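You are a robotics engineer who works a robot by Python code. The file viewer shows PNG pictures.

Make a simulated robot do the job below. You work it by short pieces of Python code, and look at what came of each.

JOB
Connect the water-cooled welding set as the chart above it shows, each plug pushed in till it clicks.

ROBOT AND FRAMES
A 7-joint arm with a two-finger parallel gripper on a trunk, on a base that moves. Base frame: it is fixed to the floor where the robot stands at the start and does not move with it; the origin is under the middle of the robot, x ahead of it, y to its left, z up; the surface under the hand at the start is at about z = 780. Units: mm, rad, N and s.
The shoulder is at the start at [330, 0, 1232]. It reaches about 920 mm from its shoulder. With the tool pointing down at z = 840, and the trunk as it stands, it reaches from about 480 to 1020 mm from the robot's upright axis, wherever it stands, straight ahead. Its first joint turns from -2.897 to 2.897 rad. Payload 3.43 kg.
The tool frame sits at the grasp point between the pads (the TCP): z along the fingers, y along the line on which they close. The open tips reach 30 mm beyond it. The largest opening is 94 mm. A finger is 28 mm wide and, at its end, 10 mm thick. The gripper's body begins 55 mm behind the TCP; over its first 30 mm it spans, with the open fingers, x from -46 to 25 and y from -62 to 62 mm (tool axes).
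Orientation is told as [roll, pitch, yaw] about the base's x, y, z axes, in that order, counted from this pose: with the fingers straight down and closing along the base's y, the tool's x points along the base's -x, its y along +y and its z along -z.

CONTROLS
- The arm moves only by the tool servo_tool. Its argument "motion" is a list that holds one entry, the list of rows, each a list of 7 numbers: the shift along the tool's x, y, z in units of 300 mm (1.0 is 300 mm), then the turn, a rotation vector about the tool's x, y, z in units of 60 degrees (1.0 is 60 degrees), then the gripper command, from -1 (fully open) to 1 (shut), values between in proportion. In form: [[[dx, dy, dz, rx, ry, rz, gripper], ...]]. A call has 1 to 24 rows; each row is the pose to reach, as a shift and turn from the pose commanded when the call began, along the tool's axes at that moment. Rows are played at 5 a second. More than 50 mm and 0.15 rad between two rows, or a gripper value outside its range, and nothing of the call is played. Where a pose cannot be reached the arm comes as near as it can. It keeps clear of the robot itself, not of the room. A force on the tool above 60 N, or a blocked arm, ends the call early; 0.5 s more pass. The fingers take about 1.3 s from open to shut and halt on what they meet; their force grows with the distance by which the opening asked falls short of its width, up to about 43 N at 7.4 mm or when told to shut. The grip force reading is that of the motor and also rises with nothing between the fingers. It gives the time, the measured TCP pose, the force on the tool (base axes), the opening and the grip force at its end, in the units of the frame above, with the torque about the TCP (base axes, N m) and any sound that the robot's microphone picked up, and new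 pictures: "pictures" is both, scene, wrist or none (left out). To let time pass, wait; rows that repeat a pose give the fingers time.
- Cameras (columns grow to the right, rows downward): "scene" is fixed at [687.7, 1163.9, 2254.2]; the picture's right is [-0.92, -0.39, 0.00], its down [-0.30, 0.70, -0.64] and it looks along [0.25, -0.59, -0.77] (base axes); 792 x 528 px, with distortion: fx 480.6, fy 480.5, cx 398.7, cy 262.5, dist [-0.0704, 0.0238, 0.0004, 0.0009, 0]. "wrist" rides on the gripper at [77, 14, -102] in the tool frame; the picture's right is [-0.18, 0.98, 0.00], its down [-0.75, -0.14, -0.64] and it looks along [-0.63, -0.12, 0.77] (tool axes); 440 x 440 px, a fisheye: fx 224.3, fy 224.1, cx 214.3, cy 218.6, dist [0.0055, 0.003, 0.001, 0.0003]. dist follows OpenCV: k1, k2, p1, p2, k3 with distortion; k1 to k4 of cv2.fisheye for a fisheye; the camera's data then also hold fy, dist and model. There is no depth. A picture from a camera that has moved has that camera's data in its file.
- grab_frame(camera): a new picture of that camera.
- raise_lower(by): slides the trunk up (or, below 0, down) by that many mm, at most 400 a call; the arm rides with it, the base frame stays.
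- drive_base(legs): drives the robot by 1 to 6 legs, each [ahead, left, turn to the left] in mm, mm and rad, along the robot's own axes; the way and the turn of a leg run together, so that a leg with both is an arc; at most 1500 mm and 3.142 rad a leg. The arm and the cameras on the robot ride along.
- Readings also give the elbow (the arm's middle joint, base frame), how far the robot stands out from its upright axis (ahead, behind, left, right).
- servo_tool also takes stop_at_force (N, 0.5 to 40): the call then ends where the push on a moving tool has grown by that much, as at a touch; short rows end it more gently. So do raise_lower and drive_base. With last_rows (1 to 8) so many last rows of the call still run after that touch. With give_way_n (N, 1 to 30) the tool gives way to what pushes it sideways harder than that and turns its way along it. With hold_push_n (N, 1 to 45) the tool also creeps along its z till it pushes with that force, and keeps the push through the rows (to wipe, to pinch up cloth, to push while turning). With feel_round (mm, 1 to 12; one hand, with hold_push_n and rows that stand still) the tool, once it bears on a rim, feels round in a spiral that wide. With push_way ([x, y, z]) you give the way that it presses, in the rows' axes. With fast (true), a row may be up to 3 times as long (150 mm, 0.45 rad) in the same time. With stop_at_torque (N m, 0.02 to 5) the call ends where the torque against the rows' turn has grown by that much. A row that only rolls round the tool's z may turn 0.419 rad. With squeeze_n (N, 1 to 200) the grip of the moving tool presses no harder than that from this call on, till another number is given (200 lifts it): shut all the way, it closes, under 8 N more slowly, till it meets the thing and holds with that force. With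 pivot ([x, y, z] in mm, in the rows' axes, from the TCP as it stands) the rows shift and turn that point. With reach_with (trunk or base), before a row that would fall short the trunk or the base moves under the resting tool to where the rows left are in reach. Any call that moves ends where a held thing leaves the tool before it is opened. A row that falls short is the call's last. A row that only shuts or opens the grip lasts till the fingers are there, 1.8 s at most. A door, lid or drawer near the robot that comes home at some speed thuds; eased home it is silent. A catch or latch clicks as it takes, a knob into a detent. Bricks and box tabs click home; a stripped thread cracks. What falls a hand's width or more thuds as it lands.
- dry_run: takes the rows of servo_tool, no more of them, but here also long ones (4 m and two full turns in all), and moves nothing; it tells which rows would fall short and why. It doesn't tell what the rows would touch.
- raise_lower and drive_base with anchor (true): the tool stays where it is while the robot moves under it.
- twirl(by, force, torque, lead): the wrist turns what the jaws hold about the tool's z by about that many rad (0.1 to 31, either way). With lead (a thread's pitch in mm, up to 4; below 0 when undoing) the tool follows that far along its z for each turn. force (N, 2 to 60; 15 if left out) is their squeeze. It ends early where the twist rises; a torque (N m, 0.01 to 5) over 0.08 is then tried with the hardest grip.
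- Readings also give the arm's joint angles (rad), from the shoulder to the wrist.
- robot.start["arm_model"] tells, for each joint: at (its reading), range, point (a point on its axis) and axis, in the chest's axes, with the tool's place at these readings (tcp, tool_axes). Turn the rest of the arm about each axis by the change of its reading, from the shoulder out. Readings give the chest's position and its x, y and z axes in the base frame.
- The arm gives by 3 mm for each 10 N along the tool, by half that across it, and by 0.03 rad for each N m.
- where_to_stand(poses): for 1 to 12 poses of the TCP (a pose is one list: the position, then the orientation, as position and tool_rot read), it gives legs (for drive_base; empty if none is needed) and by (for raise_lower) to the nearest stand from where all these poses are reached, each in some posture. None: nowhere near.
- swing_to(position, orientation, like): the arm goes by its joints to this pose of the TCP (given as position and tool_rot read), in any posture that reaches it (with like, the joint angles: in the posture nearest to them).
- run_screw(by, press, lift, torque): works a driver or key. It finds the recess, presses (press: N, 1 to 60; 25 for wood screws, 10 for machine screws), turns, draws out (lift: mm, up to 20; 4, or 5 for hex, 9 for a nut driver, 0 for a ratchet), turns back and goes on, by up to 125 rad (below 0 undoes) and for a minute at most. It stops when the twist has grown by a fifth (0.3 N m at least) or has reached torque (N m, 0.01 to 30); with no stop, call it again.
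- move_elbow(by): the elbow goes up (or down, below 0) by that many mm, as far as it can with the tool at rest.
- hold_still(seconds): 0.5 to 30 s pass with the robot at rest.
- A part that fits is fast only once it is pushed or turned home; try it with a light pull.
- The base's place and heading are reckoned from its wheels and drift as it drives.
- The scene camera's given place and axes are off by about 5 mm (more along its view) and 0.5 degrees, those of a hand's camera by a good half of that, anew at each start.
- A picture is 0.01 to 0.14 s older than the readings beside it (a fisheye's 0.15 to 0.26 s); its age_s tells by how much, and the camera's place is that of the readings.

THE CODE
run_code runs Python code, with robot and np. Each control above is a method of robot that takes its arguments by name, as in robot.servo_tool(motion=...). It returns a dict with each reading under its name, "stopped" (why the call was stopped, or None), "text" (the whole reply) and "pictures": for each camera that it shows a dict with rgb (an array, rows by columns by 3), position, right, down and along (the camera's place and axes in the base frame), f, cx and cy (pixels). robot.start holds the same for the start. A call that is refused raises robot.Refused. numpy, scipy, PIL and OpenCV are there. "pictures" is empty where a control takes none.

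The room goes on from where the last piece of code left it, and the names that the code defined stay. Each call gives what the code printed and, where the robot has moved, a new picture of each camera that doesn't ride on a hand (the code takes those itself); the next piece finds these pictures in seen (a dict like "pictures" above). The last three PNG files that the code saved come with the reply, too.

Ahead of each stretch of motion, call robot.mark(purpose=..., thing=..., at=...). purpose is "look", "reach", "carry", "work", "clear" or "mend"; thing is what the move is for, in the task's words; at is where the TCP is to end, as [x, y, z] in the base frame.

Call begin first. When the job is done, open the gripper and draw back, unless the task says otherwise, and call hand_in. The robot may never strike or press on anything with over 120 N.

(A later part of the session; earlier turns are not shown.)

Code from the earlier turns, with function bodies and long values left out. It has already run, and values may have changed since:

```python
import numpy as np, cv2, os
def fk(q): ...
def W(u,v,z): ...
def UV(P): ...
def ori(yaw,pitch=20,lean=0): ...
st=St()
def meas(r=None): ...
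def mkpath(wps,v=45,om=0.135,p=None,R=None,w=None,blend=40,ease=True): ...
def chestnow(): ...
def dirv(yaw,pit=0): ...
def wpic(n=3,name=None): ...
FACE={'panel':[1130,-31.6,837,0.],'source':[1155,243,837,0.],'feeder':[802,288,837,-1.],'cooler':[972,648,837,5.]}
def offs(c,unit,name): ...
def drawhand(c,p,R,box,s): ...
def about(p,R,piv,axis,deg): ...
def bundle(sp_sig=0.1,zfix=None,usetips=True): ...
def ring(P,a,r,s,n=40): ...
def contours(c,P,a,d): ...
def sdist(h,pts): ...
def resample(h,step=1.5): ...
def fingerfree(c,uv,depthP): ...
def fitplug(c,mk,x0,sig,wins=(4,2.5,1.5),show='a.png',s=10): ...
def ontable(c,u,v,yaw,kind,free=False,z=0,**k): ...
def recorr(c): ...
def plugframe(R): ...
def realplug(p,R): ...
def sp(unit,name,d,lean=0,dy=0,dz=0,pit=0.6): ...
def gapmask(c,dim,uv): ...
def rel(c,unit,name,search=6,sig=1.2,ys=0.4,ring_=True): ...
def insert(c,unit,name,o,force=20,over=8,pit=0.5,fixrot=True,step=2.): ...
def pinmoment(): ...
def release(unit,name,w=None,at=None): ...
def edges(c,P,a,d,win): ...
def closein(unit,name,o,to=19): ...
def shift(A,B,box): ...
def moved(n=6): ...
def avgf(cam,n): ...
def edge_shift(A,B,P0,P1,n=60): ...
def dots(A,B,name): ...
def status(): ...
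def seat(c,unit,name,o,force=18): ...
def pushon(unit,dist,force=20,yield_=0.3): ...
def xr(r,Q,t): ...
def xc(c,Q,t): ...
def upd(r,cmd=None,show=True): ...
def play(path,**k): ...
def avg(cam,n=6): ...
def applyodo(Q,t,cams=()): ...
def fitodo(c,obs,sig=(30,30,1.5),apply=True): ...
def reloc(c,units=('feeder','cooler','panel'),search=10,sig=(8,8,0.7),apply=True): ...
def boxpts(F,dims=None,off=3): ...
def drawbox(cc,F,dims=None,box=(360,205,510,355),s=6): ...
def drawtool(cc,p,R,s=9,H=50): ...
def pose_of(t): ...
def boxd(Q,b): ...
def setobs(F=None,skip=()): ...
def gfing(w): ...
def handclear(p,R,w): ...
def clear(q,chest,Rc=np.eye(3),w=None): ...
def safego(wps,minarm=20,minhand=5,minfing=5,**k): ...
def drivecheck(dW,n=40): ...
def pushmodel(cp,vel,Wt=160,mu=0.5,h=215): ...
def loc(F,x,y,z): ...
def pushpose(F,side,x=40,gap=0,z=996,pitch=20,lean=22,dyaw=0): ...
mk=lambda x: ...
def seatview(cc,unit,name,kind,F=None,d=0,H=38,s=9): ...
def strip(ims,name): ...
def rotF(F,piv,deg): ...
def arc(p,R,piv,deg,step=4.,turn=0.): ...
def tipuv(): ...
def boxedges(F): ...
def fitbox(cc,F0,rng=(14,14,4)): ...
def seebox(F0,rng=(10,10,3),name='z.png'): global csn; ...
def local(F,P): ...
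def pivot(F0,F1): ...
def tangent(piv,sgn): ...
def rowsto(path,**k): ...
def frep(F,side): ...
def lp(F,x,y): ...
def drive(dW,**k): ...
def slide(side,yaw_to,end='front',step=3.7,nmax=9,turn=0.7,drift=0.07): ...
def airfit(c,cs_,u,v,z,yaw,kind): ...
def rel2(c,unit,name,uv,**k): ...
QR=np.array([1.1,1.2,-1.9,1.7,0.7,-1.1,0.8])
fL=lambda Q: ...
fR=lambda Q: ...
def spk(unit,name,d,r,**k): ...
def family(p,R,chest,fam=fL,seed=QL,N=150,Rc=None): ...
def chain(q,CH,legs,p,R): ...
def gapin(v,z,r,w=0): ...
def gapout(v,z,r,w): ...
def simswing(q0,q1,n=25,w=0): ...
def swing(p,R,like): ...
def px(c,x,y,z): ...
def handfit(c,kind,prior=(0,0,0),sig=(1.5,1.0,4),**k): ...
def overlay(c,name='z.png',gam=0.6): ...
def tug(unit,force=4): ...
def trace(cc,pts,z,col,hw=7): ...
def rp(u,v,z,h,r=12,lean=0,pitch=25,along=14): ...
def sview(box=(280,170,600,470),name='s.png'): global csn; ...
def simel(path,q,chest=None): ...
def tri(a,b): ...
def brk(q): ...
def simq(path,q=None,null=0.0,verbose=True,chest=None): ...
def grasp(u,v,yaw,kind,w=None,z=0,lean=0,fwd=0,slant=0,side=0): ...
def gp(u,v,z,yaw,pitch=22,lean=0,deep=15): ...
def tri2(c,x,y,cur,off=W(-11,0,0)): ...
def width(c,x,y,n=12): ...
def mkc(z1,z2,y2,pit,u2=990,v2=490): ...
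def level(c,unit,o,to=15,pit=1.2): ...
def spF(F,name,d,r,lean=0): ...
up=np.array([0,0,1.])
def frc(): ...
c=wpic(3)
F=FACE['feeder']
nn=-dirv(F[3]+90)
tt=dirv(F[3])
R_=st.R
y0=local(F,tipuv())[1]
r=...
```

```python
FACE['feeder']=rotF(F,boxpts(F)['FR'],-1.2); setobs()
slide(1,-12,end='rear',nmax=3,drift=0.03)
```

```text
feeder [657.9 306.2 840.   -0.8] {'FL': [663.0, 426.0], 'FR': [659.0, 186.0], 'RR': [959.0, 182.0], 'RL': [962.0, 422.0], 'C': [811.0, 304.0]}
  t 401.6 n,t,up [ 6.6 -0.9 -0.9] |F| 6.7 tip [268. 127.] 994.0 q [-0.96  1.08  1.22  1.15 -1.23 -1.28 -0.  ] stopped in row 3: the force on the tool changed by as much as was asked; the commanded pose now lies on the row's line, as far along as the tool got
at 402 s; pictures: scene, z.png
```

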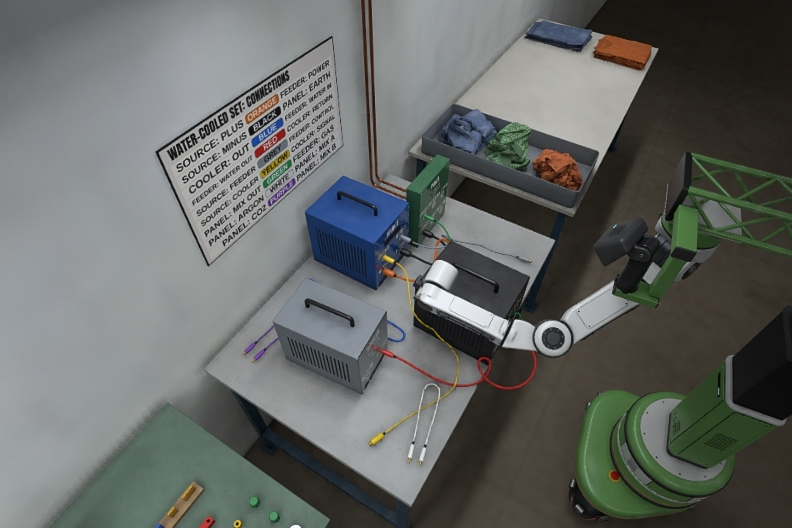

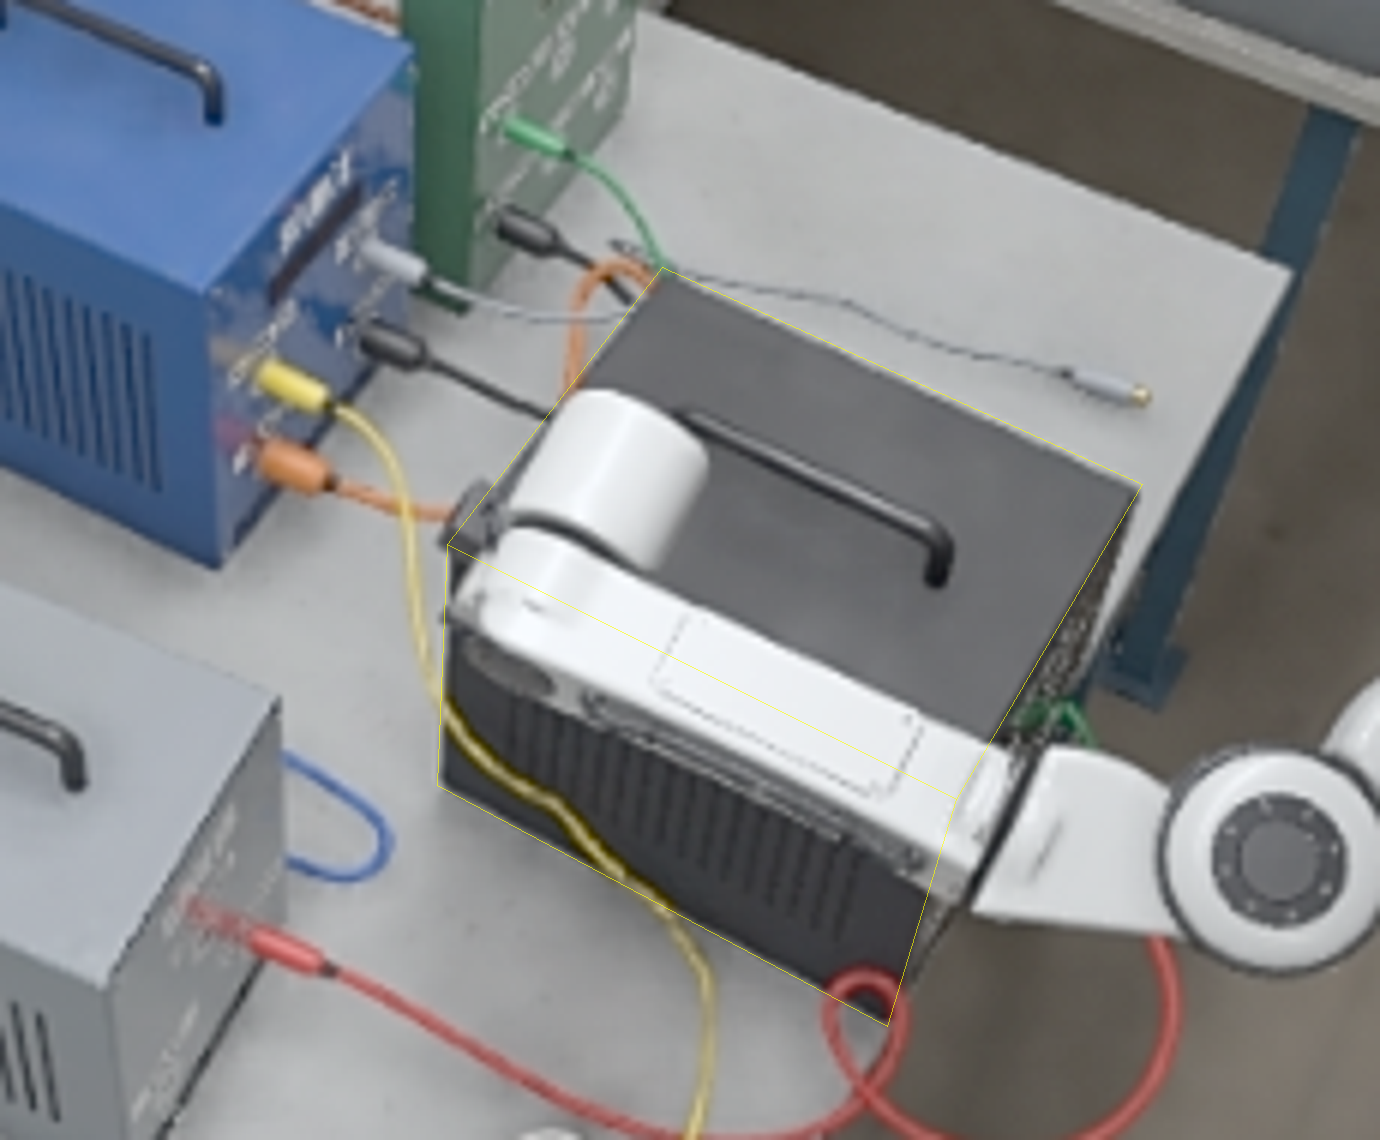

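```python
def slide2(side,yaw_to,step=3.0,nrows=12,nmax=8,turn=0.7,drift=0.04,see=True):
    F=FACE['feeder']; sg=-side; key='FR' if side>0 else 'FL'; upv=np.array([0,0,1.])
    def ax(F): return -side*dirv(F[3]+90),dirv(F[3])
    def fr(F): f=-np.array(st.r['contact_force']); n,t=ax(F); return np.array([f@n,f@t,f[2]])
    if fr(F)[0]<18:
        n,t=ax(F); st.p,st.R=meas() if fr(F)[0]<8 else (st.p,st.R); gap=max(0,abs(local(F,tipuv())[1])-127.5); p1=st.p+n*gap; rows=[(st.p+n*gap*0.6,st.R,0)] if gap>3 else []
        r=rowsto(rows+[(p1+(n+t*0.55+upv*0.1)*k,st.R,0) for k in (3,6.5,10,13)]); print('preload',fr(F).round(1),local(F,tipuv()).round(),r['stopped'])
        if r['stopped'] or fr(F)[0]<10: return
    for i in range(nmax):
        rem=(yaw_to-F[3])*sg
        if rem<0.8: break
        f=fr(F); f0=np.linalg.norm(f); n,t=ax(F); B=boxpts(F); t0=tipuv(); rad=np.linalg.norm(t0[:2]-B[key]); pre=[]; p1=st.p
        if f0<37:
            d=np.clip((np.array([33,24,7.])-f)/[1.6,2.2,3.5],[0,-3,-3],[11,6,2]); dp=n*d[0]+t*d[1]+upv*d[2]; m=int(np.ceil(np.linalg.norm(dp)/3.5)); pre=[(st.p+dp*(k+1)/m,st.R,0) for k in range(m)]; p1=st.p+dp; cor=np.zeros(3)
        else: cor=t*np.clip((0.65*f[0]-f[1])/2.2*0.6,-3,3)+upv*np.clip((8-f[2])/3.5*0.6,-3,1.5 if t0[2]<1000 else 0)
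        deg=min(rem,np.degrees(nrows*step/rad)); ar=arc(p1,st.R,B[key],sg*deg,step,turn=turn)
        ar=[(p+cor*min(1,(k+1)/6)+t*drift*step*k,R,0) for k,(p,R,w) in enumerate(ar)]
        r=rowsto((pre+ar)[:24]); ang=np.degrees(np.linalg.norm((tipuv()-t0)[:2])/rad)
        F=rotF(F,B[key],sg*ang)
        if see: F=seebox(F,rng=(8,8,2))
        FACE['feeder']=F; setobs(); lo=local(F,tipuv())
        print('  t',r['time_s'],'n,t,up',fr(F).round(1),'|F|',np.linalg.norm(fr(F)).round(1),'tip',lo.round(),tipuv()[2].round(),'q',np.round(r['joint angles'],2),r['stopped'])
        if r['stopped'] or lo[0]>286 or tipuv()[2]>1012 or np.linalg.norm(fr(F))>54: break
slide2(1,-12,nmax=4)
```

```text
preload [22.  12.   1.7] [269. 126.] None
feeder [668.3 309.3 840.   -4.7] {'FL': [681.0, 429.0], 'FR': [661.0, 189.0], 'RR': [960.0, 165.0], 'RL': [980.0, 404.0], 'C': [821.0, 297.0]}
  t 406.1 n,t,up [ 7.5  5.1 -3.3] |F| 9.6 tip [273. 124.] 994.0 q [-0.86  1.11  1.21  1.08 -1.19 -1.3   0.01] stopped in row 15: the force on the tool passed its limit at 74 N (the readings are from after the stop); the commanded pose is now the measured one
at 406 s; hardest force stop 74 N; pictures: scene, z.png
```

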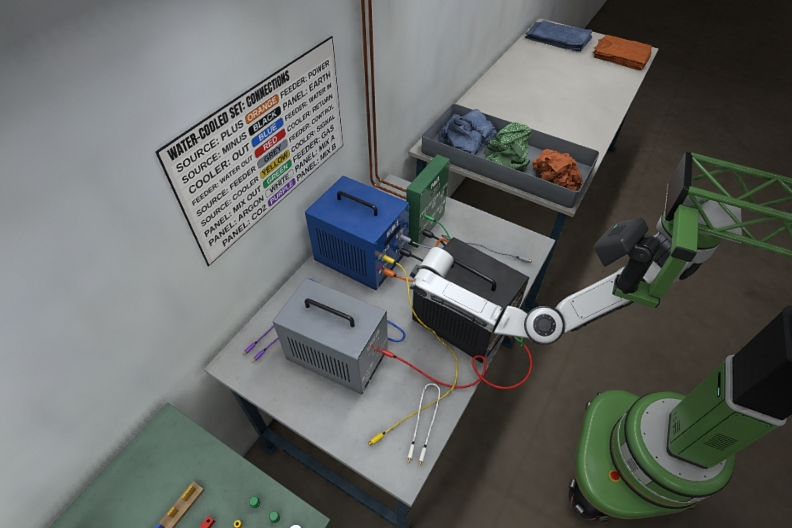

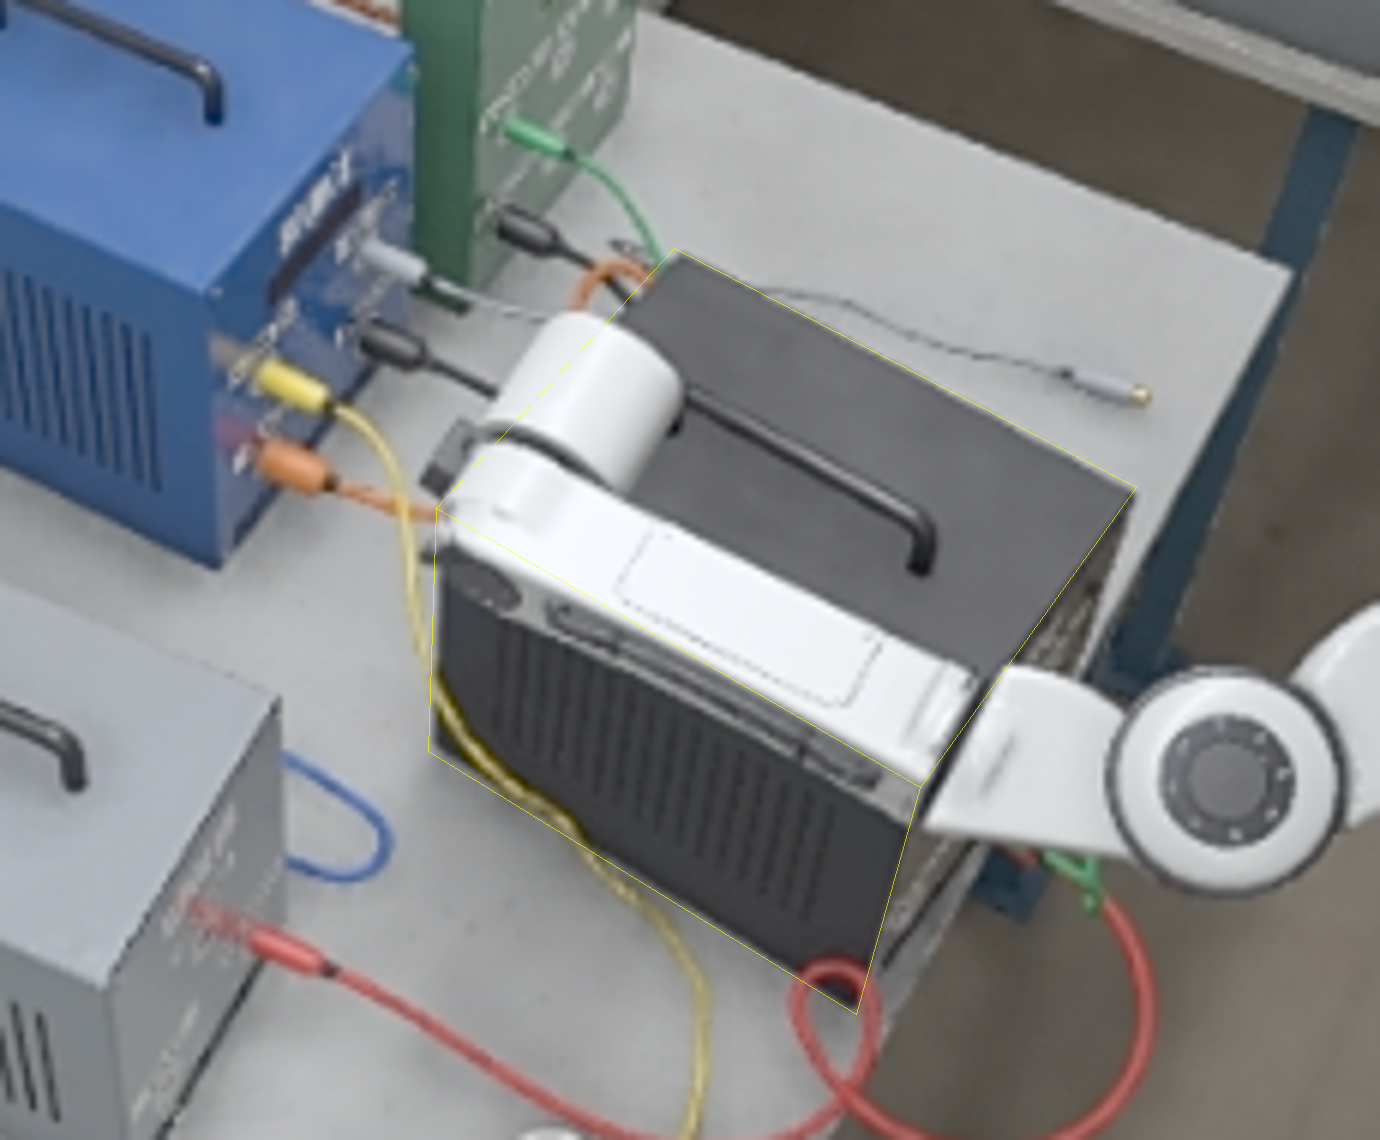

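```python
def slide2(side,yaw_to,step=2.0,nrows=24,nmax=8,turn=0.7,drift=0.0,U=11,tr=0.6):
    F=FACE['feeder']; sg=-side; key='FR' if side>0 else 'FL'; upv=np.array([0,0,1.])
    def ax(F): return -side*dirv(F[3]+90),dirv(F[3])
    def fr(F): f=-np.array(st.r['contact_force']); n,t=ax(F); return np.array([f@n,f@t,f[2]])
    for i in range(nmax):
        rem=(yaw_to-F[3])*sg
        if rem<0.8: break
        if fr(F)[0]<12:
            n,t=ax(F); st.p,st.R=meas(); gap=max(0,abs(local(F,tipuv())[1])-127.5) if fr(F)[0]<2.5 else 0; p1=st.p+n*gap; rows=[(st.p+n*gap*0.6,st.R,0)] if gap>3 else []
            K=max(5,(17-max(0,fr(F)[0]))/1.5); r=rowsto(rows+[(p1+(n+t*0.5+upv*0.25)*K*k,st.R,0) for k in (0.33,0.67,1)],stop_at_force=40); print('preload',fr(F).round(1),local(F,tipuv()).round(),r['stopped'])
            if r['stopped'] or fr(F)[0]<9: return
        f=fr(F); f0=np.linalg.norm(f); n,t=ax(F); B=boxpts(F); t0=tipuv(); rad=np.linalg.norm(t0[:2]-B[key]); pre=[]; p1=st.p
        if f0<35:
            d=np.clip((np.array([32,32*tr,U])-f)/[1.6,2.2,3.5],[0,-3,-3],[13,7,3.5]); dp=n*d[0]+t*d[1]+upv*d[2]; m=int(np.ceil(np.linalg.norm(dp)/3.5)); pre=[(st.p+dp*(k+1)/m,st.R,0) for k in range(m)]; p1=st.p+dp; cor=np.zeros(3)
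        else: cor=t*np.clip((tr*f[0]-f[1])/2.2*0.6,-3,3)+upv*np.clip((U-f[2])/3.5*0.7,-3,2 if t0[2]<1002 else 0)
        deg=min(rem,np.degrees((nrows-len(pre))*step/rad)); ar=arc(p1,st.R,B[key],sg*deg,step,turn=turn)
        ar=[(p+cor*min(1,(k+1)/6)+t*drift*step*k,R,0) for k,(p,R,w) in enumerate(ar)]
        r=rowsto((pre+ar)[:24],stop_at_force=float(np.clip(59-f0,17,40))); ang=np.degrees(np.linalg.norm((tipuv()-t0)[:2])/rad)
        F=seebox(rotF(F,B[key],sg*ang),rng=(8,8,2)); FACE['feeder']=F; setobs(); lo=local(F,tipuv())
        print('  t',r['time_s'],'n,t,up',fr(F).round(1),'|F|',np.linalg.norm(fr(F)).round(1),'tip',lo.round(),tipuv()[2].round(),'base',r['robot x, y, heading'],(r['stopped'] or '')[:60])
        if r['stopped'] or lo[0]>286 or tipuv()[2]>1012 or np.linalg.norm(fr(F))>54: break
slide2(1,-12,nmax=2)
```

```text
preload [13.6  9.5  2.7] [273. 124.] None
feeder [676.8 310.9 840.   -9.8] {'FL': [700.0, 429.0], 'FR': [659.0, 192.0], 'RR': [955.0, 141.0], 'RL': [996.0, 377.0], 'C': [828.0, 285.0]}
  t 411.6 n,t,up [ 5.5 -0.   0.9] |F| 5.5 tip [276. 128.] 997.0 base [31.3, 163.9, 0.001] stopped in row 21: the force on the tool changed by as much
at 412 s; pictures: scene, z.png
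```

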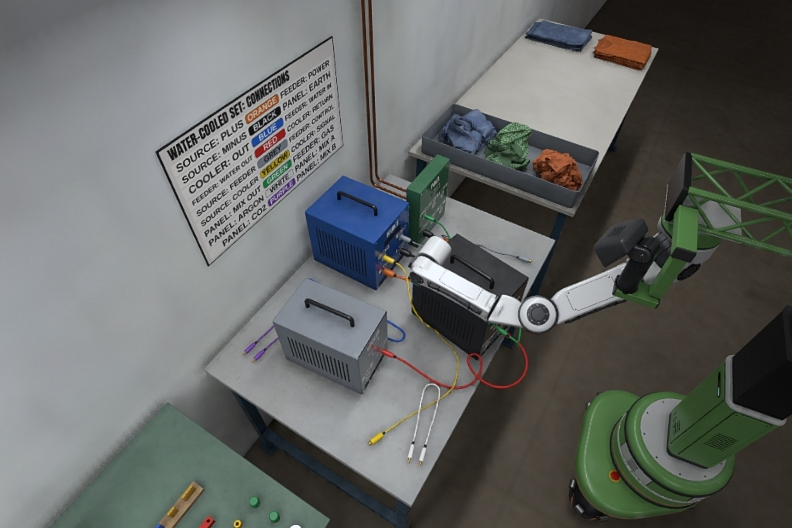

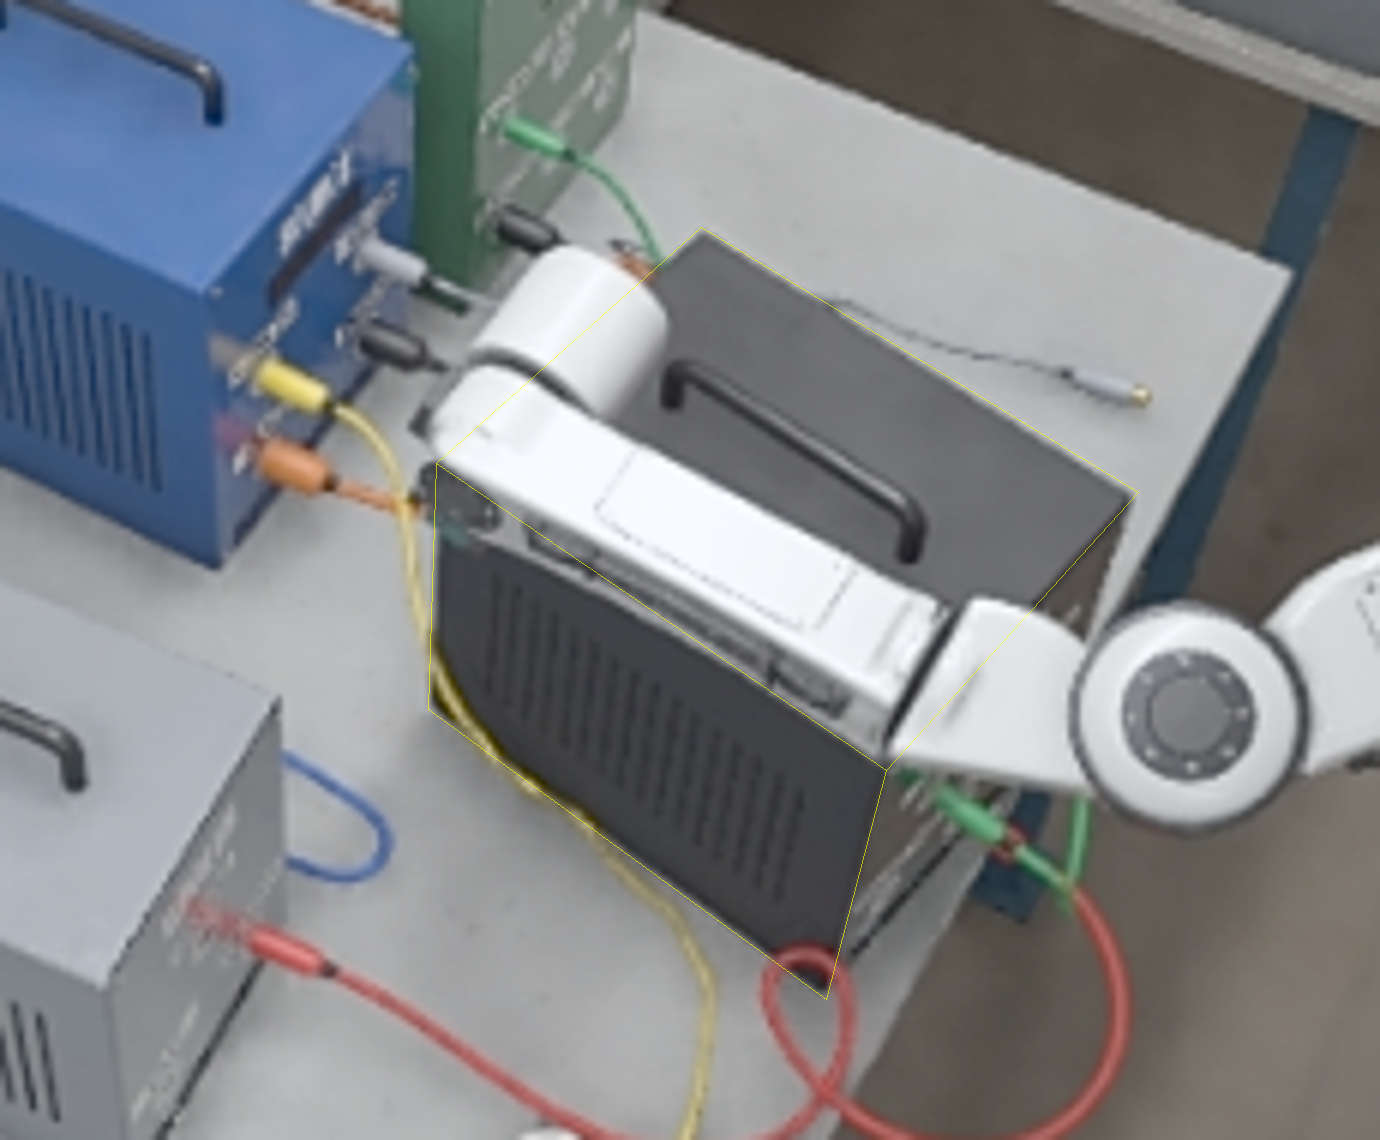

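```python
slide2(1,-14,nmax=1)
```

```text
preload [10.5  4.   1. ] [276. 127.] None
feeder [679.1 311.3 840.  -11. ] {'FL': [705.0, 429.0], 'FR': [659.0, 193.0], 'RR': [954.0, 136.0], 'RL': [999.0, 371.0], 'C': [829.0, 282.0]}
  t 415.2 n,t,up [ 6.4 -1.6  0.5] |F| 6.6 tip [275. 129.] 998.0 base [31.3, 164.1, 0.003] stopped in row 11: the force on the tool changed by as much
at 415 s; pictures: scene, z.png
```

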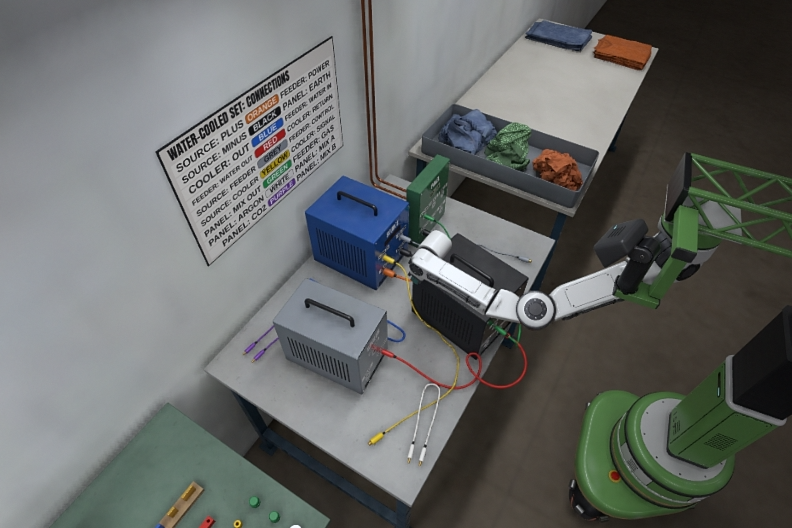

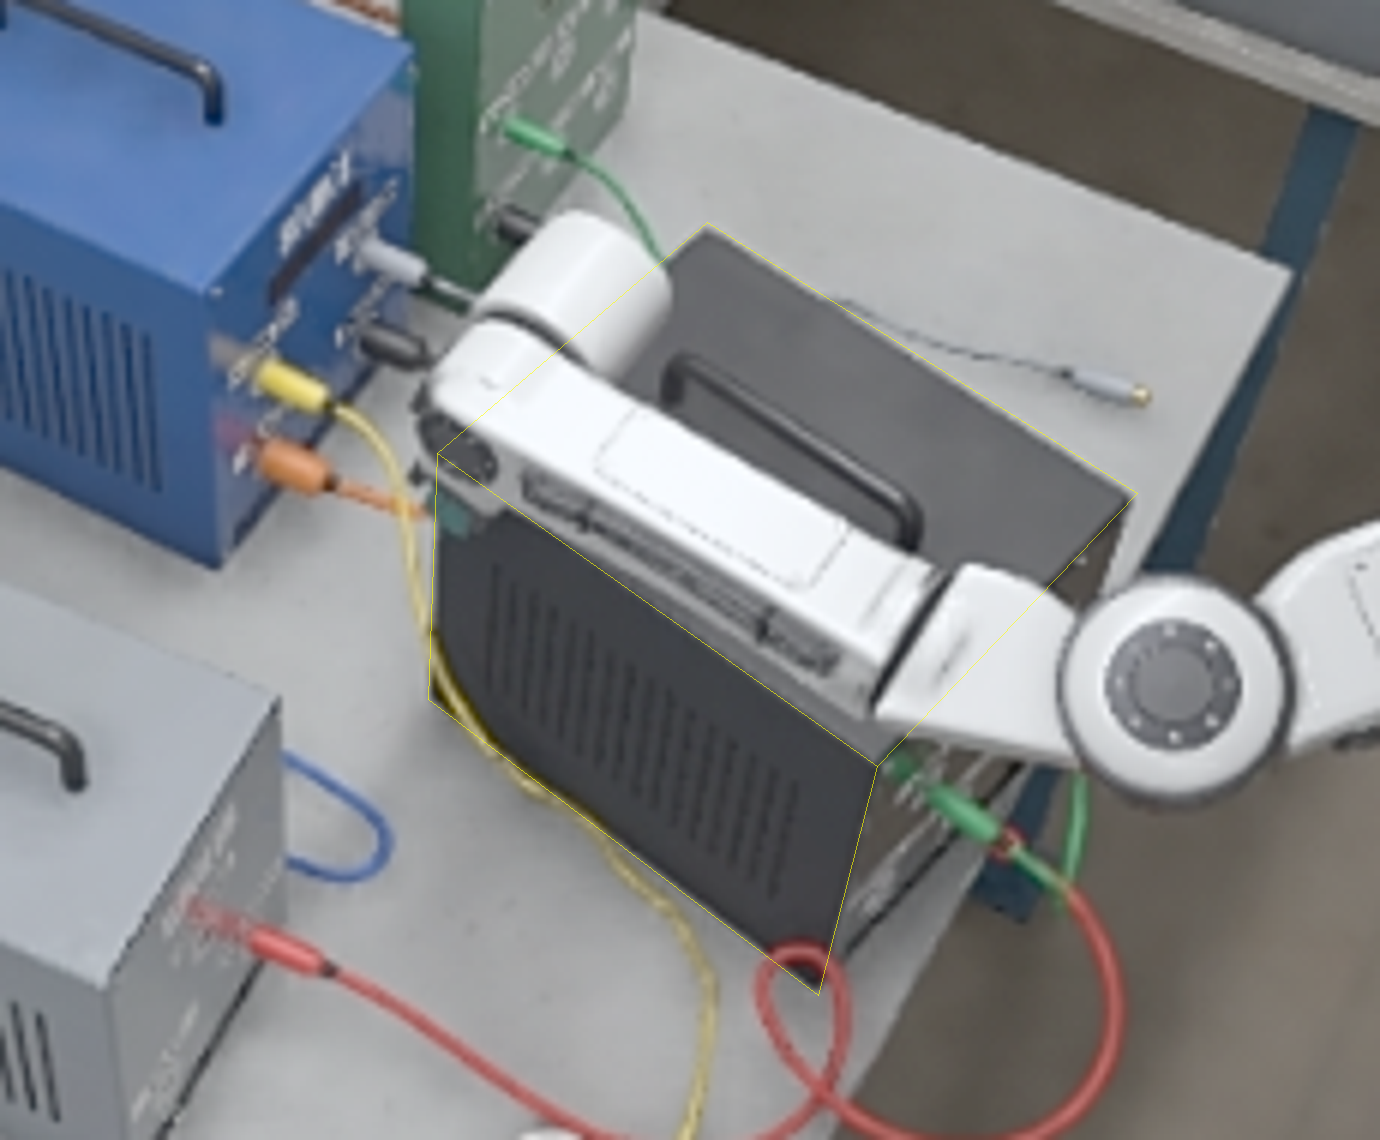

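```python
F=FACE['feeder']; st.p,st.R=meas(); nn=-dirv(F[3]+90)
pU=(W(900,400,1160),ori(-5,18,-8))
lift=[(st.p-nn*16+[0,0,6],st.R,0),(st.p-nn*22+[0,0,70],st.R,0),(*pU,0)]
q1=simq(mkpath(lift,blend=15))
ch,Rc=chestnow()
for pz in ((870,70,1140),(850,60,1180)):
    pT=(W(*pz),ori(-11,22,15))
    for qq in family(*pT,ch,fam=fR,seed=QR,N=200):
        if 0.8<qq[1]<1.5: print(pz,qq.round(2),UV(Rc@fk(qq)[2][3]+ch).round()); simswing(q1,qq)
```

```text
5 rows; end q [-0.92  1.26  1.12  1.35 -1.26 -1.59 -0.1 ] elb [ 534.  506. 1250.] arm (142, 'feeder', 'elb', 0) hand (44, 'feeder', 'body', 0) fing (11, 'feeder', 0) margin (0.42, 'j6', 4) err 0.0
(870, 70, 1140) [ 1.15  0.85 -0.99  2.01  0.9  -1.83  0.77] [ 515.  -21. 1121.]
swing worst (98, 'fh', 'upper', np.float64(0.42)) path [[900.0, 400.0, 1160.0], [973.0, 266.0, 1253.0], [999.0, 164.0, 1338.0], [998.0, 106.0, 1380.0], [985.0, 82.0, 1356.0], [949.0, 70.0, 1265.0], [870.0, 70.0, 1140.0]]
(870, 70, 1140) [ 1.22  0.94 -1.12  2.02  0.97 -1.73  0.83] [ 506.  -48. 1143.]
swing worst (107, 'feeder', 'fing', np.float64(0.0)) path [[900.0, 400.0, 1160.0], [979.0, 263.0, 1270.0], [1004.0, 161.0, 1371.0], [1002.0, 109.0, 1423.0], [991.0, 91.0, 1395.0], [958.0, 78.0, 1287.0], [870.0, 70.0, 1140.0]]
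(870, 70, 1140) [ 1.29  1.04 -1.24  2.03  1.05 -1.62  0.9 ] [ 497.  -74. 1172.]
swing worst (107, 'feeder', 'fing', np.float64(0.0)) path [[900.0, 400.0, 1160.0], [985.0, 261.0, 1288.0], [1008.0, 160.0, 1409.0], [1003.0, 118.0, 1472.0], [996.0, 108.0, 1440.0], [966.0, 92.0, 1313.0], [870.0, 70.0, 1140.0]]
(870, 70, 1140) [ 1.36  1.23 -1.41  2.03  1.16 -1.43  0.99] [ 487. -107. 1229.]
swing worst (107, 'feeder', 'fing', np.float64(0.0)) path [[900.0, 400.0, 1160.0], [993.0, 261.0, 1320.0], [1009.0, 165.0, 1474.0], [996.0, 143.0, 1556.0], [996.0, 151.0, 1515.0], [978.0, 127.0, 1353.0], [870.0, 70.0, 1140.0]]
(870, 70, 1140) [ 1.38  1.37 -1.53  2.04  1.23 -1.27  1.05] [ 484. -123. 1278.]
swing worst (107, 'feeder', 'fing', np.float64(0.0)) path [[900.0, 400.0, 1160.0], [998.0, 263.0, 1344.0], [1005.0, 173.0, 1526.0], [983.0, 171.0, 1621.0], [989.0, 197.0, 1569.0], [984.0, 162.0, 1379.0], [870.0, 70.0, 1140.0]]
(850, 60, 1180) [ 1.07  0.83 -0.8   2.07  0.91 -2.    0.75] [ 527.   -9. 1119.]
swing worst (94, 'fh', 'upper', np.float64(0.46)) path [[900.0, 400.0, 1160.0], [966.0, 268.0, 1239.0], [988.0, 164.0, 1314.0], [983.0, 101.0, 1357.0], [963.0, 71.0, 1347.0], [923.0, 59.0, 1280.0], [850.0, 60.0, 1180.0]]
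(850, 60, 1180) [ 1.16  0.9  -0.93  2.08  0.99 -1.91  0.81] [ 516.  -34. 1136.]
swing worst (103, 'fh', 'upper', np.float64(0.42)) path [[900.0, 400.0, 1160.0], [971.0, 264.0, 1254.0], [994.0, 158.0, 1342.0], [987.0, 98.0, 1394.0], [968.0, 73.0, 1380.0], [930.0, 63.0, 1299.0], [850.0, 60.0, 1180.0]]
(850, 60, 1180) [ 1.25  0.99 -1.06  2.09  1.07 -1.8   0.87] [ 502.  -64. 1161.]
swing worst (107, 'feeder', 'fing', np.float64(0.0)) path [[900.0, 400.0, 1160.0], [978.0, 260.0, 1272.0], [999.0, 152.0, 1380.0], [990.0, 99.0, 1442.0], [974.0, 82.0, 1424.0], [938.0, 71.0, 1324.0], [850.0, 60.0, 1180.0]]
(850, 60, 1180) [ 1.33  1.11 -1.19  2.09  1.15 -1.67  0.93] [ 490.  -91. 1195.]
swing worst (107, 'feeder', 'fing', np.float64(0.0)) path [[900.0, 400.0, 1160.0], [985.0, 257.0, 1292.0], [1003.0, 150.0, 1421.0], [990.0, 105.0, 1497.0], [977.0, 99.0, 1474.0], [946.0, 86.0, 1352.0], [850.0, 60.0, 1180.0]]
(850, 60, 1180) [ 1.39  1.26 -1.33  2.1   1.23 -1.51  1.  ] [ 477. -117. 1242.]
swing worst (107, 'feeder', 'fing', np.float64(0.0)) path [[900.0, 400.0, 1160.0], [992.0, 255.0, 1317.0], [1004.0, 150.0, 1475.0], [983.0, 122.0, 1565.0], [975.0, 131.0, 1535.0], [955.0, 111.0, 1384.0], [850.0, 60.0, 1180.0]]
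(850, 60, 1180) [ 1.43  1.41 -1.45  2.1   1.31 -1.33  1.05] [ 468. -133. 1295.]
swing worst (107, 'feeder', 'fing', np.float64(0.0)) path [[900.0, 400.0, 1160.0], [997.0, 255.0, 1344.0], [999.0, 155.0, 1529.0], [968.0, 147.0, 1635.0], [966.0, 175.0, 1594.0], [960.0, 146.0, 1413.0], [850.0, 60.0, 1180.0]]
at 415 s; pictures: none, as the robot has not moved
```

```python
def swingdev(q0,q1,n=15,w=0):
    ch,Rc=chestnow(); P=[]; worst=999
    for f in np.linspace(0,1,n):
        q=q0+(q1-q0)*f; p,R=fk(q)[:2]; p=Rc@p+ch; P.append(p); worst=min([worst]+[v[0] for v in {**clear(q,ch,Rc),**handclear(p,Rc@R,w)}.values()]+[brk(q)-60])
    P=np.array(P); d=P[-1]-P[0]; s=np.clip((P-P[0])@d/(d@d),0,1); return int(np.linalg.norm(P-P[0]-s[:,None]*d,axis=1).max()),int(min(P[0,2],P[-1,2])-P[:,2].min()),worst
for pu,pit in (((965,410,1100),22),((990,390,1100),35)):
    pU=(W(*pu),ori(-8,pit,-12)); lift=[(st.p-nn*16+[0,0,6],st.R,0),(*pU,0)]; q1=simq(mkpath(lift,blend=15))
    for pz,pt in (((880,70,1110),25),((950,70,1110),25),((930,70,1110),40)):
        pT=(W(*pz),ori(-11,pt,15))
        for qq in family(*pT,ch,fam=fR,seed=QR,N=200):
            if 0.6<qq[1]<1.15: print(pz,pt,qq.round(2),swingdev(q1,qq))
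```

```text
2 rows; end q [-0.78  1.21  1.09  1.01 -1.27 -1.4   0.16] elb [ 569.  471. 1232.] arm (149, 'feeder', 'elb', 0) hand (62, 'feeder', 'body', 0) fing (14, 'feeder', 0) margin (0.6, 'j6', 1) err 0.0
(880, 70, 1110) 25 [ 0.85  0.63 -0.6   1.95  0.58 -1.92  0.5 ] (154, 0, 51)
(880, 70, 1110) 25 [ 0.97  0.67 -0.76  1.96  0.65 -1.86  0.57] (182, 0, 51)
(880, 70, 1110) 25 [ 1.1   0.74 -0.94  1.98  0.75 -1.78  0.67] (222, 0, 51)
(880, 70, 1110) 25 [ 1.18  0.81 -1.07  1.99  0.81 -1.71  0.74] (255, 0, 51)
(880, 70, 1110) 25 [ 1.25  0.9  -1.19  2.    0.88 -1.63  0.81] (294, 0, 51)
(880, 70, 1110) 25 [ 1.31  1.   -1.32  2.01  0.95 -1.52  0.88] (341, 0, 51)
(950, 70, 1110) 25 [ 0.38  0.73 -0.05  1.62  0.28 -1.88  0.21] (63, 0, 42)
(950, 70, 1110) 25 [ 0.22  0.76  0.17  1.59  0.14 -1.9   0.09] (44, 0, 37)
(950, 70, 1110) 25 [ 0.54  0.73 -0.28  1.65  0.42 -1.85  0.33] (89, 0, 51)
(950, 70, 1110) 25 [ 0.7   0.75 -0.51  1.67  0.54 -1.8   0.44] (122, 0, 51)
(950, 70, 1110) 25 [ 0.79  0.78 -0.65  1.68  0.62 -1.76  0.51] (145, 0, 51)
(950, 70, 1110) 25 [ 0.88  0.82 -0.78  1.7   0.69 -1.71  0.57] (172, 0, 51)
(950, 70, 1110) 25 [ 0.97  0.87 -0.92  1.71  0.77 -1.65  0.64] (207, 0, 51)
(950, 70, 1110) 25 [ 1.04  0.94 -1.05  1.72  0.85 -1.58  0.71] (244, 0, 51)
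(950, 70, 1110) 25 [ 1.11  1.04 -1.2   1.73  0.94 -1.48  0.79] (292, 0, 51)
(950, 70, 1110) 25 [ 1.16  1.13 -1.32  1.74  1.02 -1.38  0.85] (338, 0, 51)
(930, 70, 1110) 40 [ 0.92  0.62 -0.76  1.91  0.44 -1.57  0.53] (160, 0, 51)
(930, 70, 1110) 40 [ 1.06  0.69 -0.97  1.92  0.51 -1.5   0.63] (202, 0, 51)
(930, 70, 1110) 40 [ 1.14  0.75 -1.09  1.93  0.56 -1.46  0.71] (233, 0, 51)
(930, 70, 1110) 40 [ 1.22  0.85 -1.25  1.94  0.62 -1.37  0.82] (282, 0, 51)
(930, 70, 1110) 40 [ 1.28  0.95 -1.37  1.94  0.66 -1.3   0.91] (327, 0, 51)
(930, 70, 1110) 40 [ 1.32  1.07 -1.5   1.95  0.71 -1.2   1.02] (382, 0, 51)
4 rows; end q [-0.81  1.12  1.07  1.12 -1.22 -1.19  0.11] elb [ 555.  469. 1203.] arm (137, 'feeder', 'elb', 0) hand (40, 'feeder', 'body', 0) fing (8, 'feeder', 0) margin (0.68, 'j6', 0) err 0.0
(880, 70, 1110) 25 [ 0.85  0.63 -0.6   1.95  0.58 -1.92  0.5 ] (161, 0, 45)
(880, 70, 1110) 25 [ 0.97  0.67 -0.76  1.96  0.65 -1.86  0.57] (189, 0, 49)
(880, 70, 1110) 25 [ 1.1   0.74 -0.94  1.98  0.75 -1.78  0.67] (229, 0, 49)
(880, 70, 1110) 25 [ 1.18  0.81 -1.07  1.99  0.81 -1.71  0.74] (263, 0, 49)
(880, 70, 1110) 25 [ 1.25  0.9  -1.19  2.    0.88 -1.63  0.81] (301, 0, 49)
(880, 70, 1110) 25 [ 1.31  1.   -1.32  2.01  0.95 -1.52  0.88] (347, 0, 49)
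(950, 70, 1110) 25 [ 0.38  0.73 -0.05  1.62  0.28 -1.88  0.21] (68, 0, 40)
(950, 70, 1110) 25 [ 0.22  0.76  0.17  1.59  0.14 -1.9   0.09] (48, 0, 37)
(950, 70, 1110) 25 [ 0.54  0.73 -0.28  1.65  0.42 -1.85  0.33] (96, 0, 47)
(950, 70, 1110) 25 [ 0.7   0.75 -0.51  1.67  0.54 -1.8   0.44] (130, 0, 49)
(950, 70, 1110) 25 [ 0.79  0.78 -0.65  1.68  0.62 -1.76  0.51] (154, 0, 49)
(950, 70, 1110) 25 [ 0.88  0.82 -0.78  1.7   0.69 -1.71  0.57] (181, 0, 49)
(950, 70, 1110) 25 [ 0.97  0.87 -0.92  1.71  0.77 -1.65  0.64] (215, 0, 49)
(950, 70, 1110) 25 [ 1.04  0.94 -1.05  1.72  0.85 -1.58  0.71] (251, 0, 49)
(950, 70, 1110) 25 [ 1.11  1.04 -1.2   1.73  0.94 -1.48  0.79] (298, 0, 49)
(950, 70, 1110) 25 [ 1.16  1.13 -1.32  1.74  1.02 -1.38  0.85] (343, 0, 49)
(930, 70, 1110) 40 [ 0.92  0.62 -0.76  1.91  0.44 -1.57  0.53] (171, 0, 46)
(930, 70, 1110) 40 [ 1.06  0.69 -0.97  1.92  0.51 -1.5   0.63] (212, 0, 49)
(930, 70, 1110) 40 [ 1.14  0.75 -1.09  1.93  0.56 -1.46  0.71] (243, 0, 49)
(930, 70, 1110) 40 [ 1.22  0.85 -1.25  1.94  0.62 -1.37  0.82] (291, 0, 49)
(930, 70, 1110) 40 [ 1.28  0.95 -1.37  1.94  0.66 -1.3   0.91] (334, 0, 49)
(930, 70, 1110) 40 [ 1.32  1.07 -1.5   1.95  0.71 -1.2   1.02] (387, 0, 49)
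at 415 s; pictures: none, as the robot has not moved
```

```python
pU=(W(965,410,1100),ori(-8,22,-12)); lift=[(st.p-nn*16+[0,0,6],st.R,0),(st.p-nn*22+[0,0,55],st.R,0),(*pU,0)]
pR=pushpose(F,-1,262,gap=22,z=990,pitch=25,lean=22)
robot.mark(purpose='reach',thing='feeder, right wall, to slide it back',at=[float(x) for x in pR[0]])
safego(lift,blend=15,v=35)
pT=(W(925,72,1110),ori(-11,25,18)); qs=[qq for qq in family(*pT,chestnow()[0],fam=fR,seed=QR,N=400) if swingdev(np.array(st.r['joint angles']),qq)[0]<180]; qT=max(qs,key=lambda x:x[0]); print(qT.round(2),swingdev(np.array(st.r['joint angles']),qT))
swing(*pT,qT)
path=mkpath([(pR[0]+[0,0,40],pR[1],0),(*pR,0)],blend=15,v=35); q2=simq(path)
ch,Rc=chestnow()
for qq in family(st.p,st.R,ch,fam=fR,seed=QR,N=200):
    if 0.7<qq[1]<1.3:
        print(qq.round(2),UV(Rc@fk(qq)[2][3]+ch).round()); q2=simq(path,qq); F2=rotF(F,boxpts(F)['FL'],27); setobs(F2); simq(arc(*pushpose(F,-1,262,gap=0,z=990,pitch=25,lean=22),boxpts(F)['FL'],27,20,0.7),q2); setobs()
```

```text
5 rows; end q [-0.78  1.2   1.09  1.01 -1.27 -1.4   0.16] elb [ 569.  471. 1232.] arm (137, 'feeder', 'elb', 0) hand (37, 'feeder', 'body', 0) fing (5, 'feeder', 0) margin (0.6, 'j6', 4) err 0.0
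t416.6 S [ 991.7  400.4 1072.5] F [ 0.6 -0.6 -0.1] M [-0.01  0.01 -0.04] w 0.0 0.0 q [-0.78  1.19  1.06  1.01 -1.26 -1.42  0.16] elb [ 567.  470. 1228.] sh [ 330.  210. 1349.] clr (165, 'elb', 'feeder') |  ['stops so far: 3, the hardest at 74 N']
[ 0.9   0.75 -0.72  1.79  0.7  -1.76  0.57] (162, 0, 51)
t421.5 S [ 956.6   73.2 1086.8] F [0.4 0.2 0.2] M [-0.03 -0.03  0.02] w 0.0 0.0 q [ 1.07  0.86 -0.99  1.82  0.84 -1.64  0.69] elb [ 533.   -3. 1121.] sh [ 330.  210. 1348.] clr (172, 'elb', 'feeder') |  ['stops so far: 3, the hardest at 74 N']
5 rows; end q [ 1.15  0.62 -1.08  1.86  0.71 -1.52  0.63] elb [ 481.   34. 1057.] arm (113, 'feeder', 'fore', 4) hand (30, 'feeder', 'body', 4) fing (21, 'feeder', 3) margin (0.38, 'j6', 0) err 0.0
[ 0.79  0.7  -0.57  1.78  0.62 -1.82  0.49] [ 554.   67. 1087.]
5 rows; end q [ 0.82  0.48 -0.6   1.83  0.55 -1.67  0.43] elb [ 498.  104. 1033.] arm (58, 'feeder', 'elb', 4) hand (30, 'feeder', 'body', 4) fing (21, 'feeder', 3) margin (0.2, 'j6', 0) err 0.0
9 rows; end q [ 0.5   0.8  -0.67  1.32  0.75 -1.43  0.33] elb [ 607.  132. 1111.] arm (63, 'feeder', 'elb', 8) hand (19, 'feeder', 'body', 8) fing (-2, 'feeder', 8) margin (0.38, 'j6', 0) err 0.0
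[ 0.91  0.75 -0.74  1.8   0.71 -1.76  0.57] [ 544.   39. 1096.]
5 rows; end q [ 0.96  0.52 -0.8   1.84  0.61 -1.62  0.51] elb [ 491.   79. 1039.] arm (78, 'feeder', 'elb', 4) hand (30, 'feeder', 'body', 4) fing (21, 'feeder', 3) margin (0.26, 'j6', 0) err 0.0
9 rows; end q [ 0.59  0.84 -0.83  1.33  0.84 -1.37  0.39] elb [ 607.  110. 1121.] arm (76, 'feeder', 'elb', 8) hand (19, 'feeder', 'body', 8) fing (-2, 'feeder', 8) margin (0.43, 'j6', 0) err 0.0
[ 0.99  0.79 -0.86  1.81  0.77 -1.7   0.63] [ 538.   18. 1106.]
5 rows; end q [ 1.06  0.56 -0.94  1.85  0.66 -1.57  0.56] elb [ 486.   58. 1046.] arm (94, 'feeder', 'elb', 4) hand (30, 'feeder', 'body', 4) fing (21, 'feeder', 3) margin (0.31, 'j6', 0) err 0.0
9 rows; end q [ 0.64  0.88 -0.94  1.34  0.9  -1.33  0.43] elb [ 608.   95. 1129.] arm (86, 'feeder', 'elb', 8) hand (19, 'feeder', 'body', 8) fing (-2, 'feeder', 8) margin (0.47, 'j6', 0) err 0.0
[ 1.07  0.86 -0.99  1.82  0.84 -1.63  0.7 ] [ 531.   -6. 1121.]
5 rows; end q [ 1.16  0.62 -1.09  1.86  0.72 -1.51  0.63] elb [ 481.   32. 1058.] arm (113, 'feeder', 'fore', 4) hand (30, 'feeder', 'body', 4) fing (21, 'feeder', 3) margin (0.38, 'j6', 0) err 0.0
9 rows; end q [ 0.69  0.92 -1.06  1.35  0.96 -1.27  0.47] elb [ 610.   79. 1140.] arm (99, 'feeder', 'elb', 8) hand (19, 'feeder', 'body', 8) fing (-2, 'feeder', 8) margin (0.53, 'j6', 0) err 0.0
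[ 1.15  0.94 -1.13  1.83  0.92 -1.55  0.76] [ 524.  -32. 1142.]
5 rows; end q [ 1.24  0.71 -1.25  1.87  0.78 -1.43  0.72] elb [ 477.    2. 1076.] arm (125, 'feeder', 'fore', 4) hand (30, 'feeder', 'body', 4) fing (21, 'feeder', 3) margin (0.47, 'j6', 0) err 0.0
9 rows; end q [ 0.73  0.98 -1.17  1.36  1.03 -1.21  0.52] elb [ 613.   64. 1154.] arm (113, 'feeder', 'fore', 7) hand (19, 'feeder', 'body', 8) fing (-2, 'feeder', 8) margin (0.61, 'j6', 0) err 0.0
[ 1.21  1.03 -1.26  1.84  0.99 -1.45  0.83] [ 519.  -56. 1168.]
5 rows; end q [ 1.3   0.82 -1.39  1.88  0.84 -1.33  0.8 ] elb [ 475.  -27. 1101.] arm (131, 'feeder', 'fore', 4) hand (30, 'feeder', 'body', 4) fing (21, 'feeder', 3) margin (0.57, 'j6', 0) err 0.0
9 rows; end q [ 0.77  1.04 -1.29  1.37  1.1  -1.14  0.56] elb [ 616.   50. 1170.] arm (122, 'feeder', 'fore', 7) hand (19, 'feeder', 'body', 8) fing (-2, 'feeder', 8) margin (0.7, 'j6', 0) err 0.0
[ 1.27  1.18 -1.42  1.85  1.09 -1.29  0.92] [ 514.  -85. 1213.]
5 rows; end q [ 1.35  0.99 -1.57  1.89  0.92 -1.18  0.92] elb [ 477.  -65. 1145.] arm (130, 'feeder', 'fore', 4) hand (30, 'feeder', 'body', 4) fing (21, 'feeder', 3) margin (0.64, 'j4', 2) err 0.0
9 rows; end q [ 0.8   1.14 -1.44  1.38  1.2  -1.04  0.61] elb [ 622.   33. 1197.] arm (128, 'feeder', 'fore', 4) hand (19, 'feeder', 'body', 8) fing (-2, 'feeder', 8) margin (0.73, 'j4', 0) err 0.0
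at 422 s; pictures: scene
```

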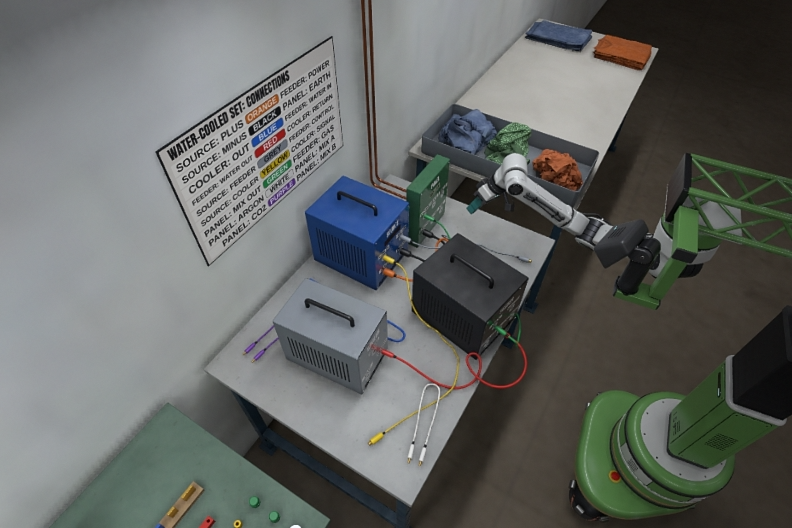

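```python
F=seebox(FACE['feeder'],rng=(6,6,2),name='a.png'); FACE['feeder']=F; setobs()
pR=pushpose(F,-1,264,gap=16,z=990,pitch=25,lean=22)
safego([(pR[0]+[0,0,40]-dirv(F[3]+90)*8,pR[1],0),(*pR,0)],blend=15,v=35)
c=wpic(3); overlay(c); reloc(c,('panel',),search=14,apply=False)
```

```text
feeder [679.7 311.  840.  -10.8] {'FL': [705.0, 428.0], 'FR': [660.0, 193.0], 'RR': [955.0, 136.0], 'RL': [1000.0, 372.0], 'C': [830.0, 282.0]}
5 rows; end q [ 1.13  0.63 -1.08  1.84  0.71 -1.51  0.64] elb [ 486.   35. 1059.] arm (110, 'feeder', 'fore', 4) hand (28, 'feeder', 'body', 4) fing (16, 'feeder', 4) margin (0.38, 'j6', 0) err 0.0
t422.9 S [931.8 112.  993.6] F [ 0.3 -0.8 -0.3] M [0.01 0.01 0.01] w 0.0 0.0 q [ 1.13  0.62 -1.07  1.85  0.71 -1.52  0.64] elb [ 485.   37. 1059.] sh [ 331.  210. 1348.] clr (110, 'elb', 'feeder') |  ['stops so far: 3, the hardest at 74 N']
odo fix du,dv,deg,dz [-3.03  2.01 -0.16  0.05] sd [3.31 3.82 0.58] chi 0.7 ['ARGON', 'CO2']
at 423 s; pictures: scene, a.png, z.png
```

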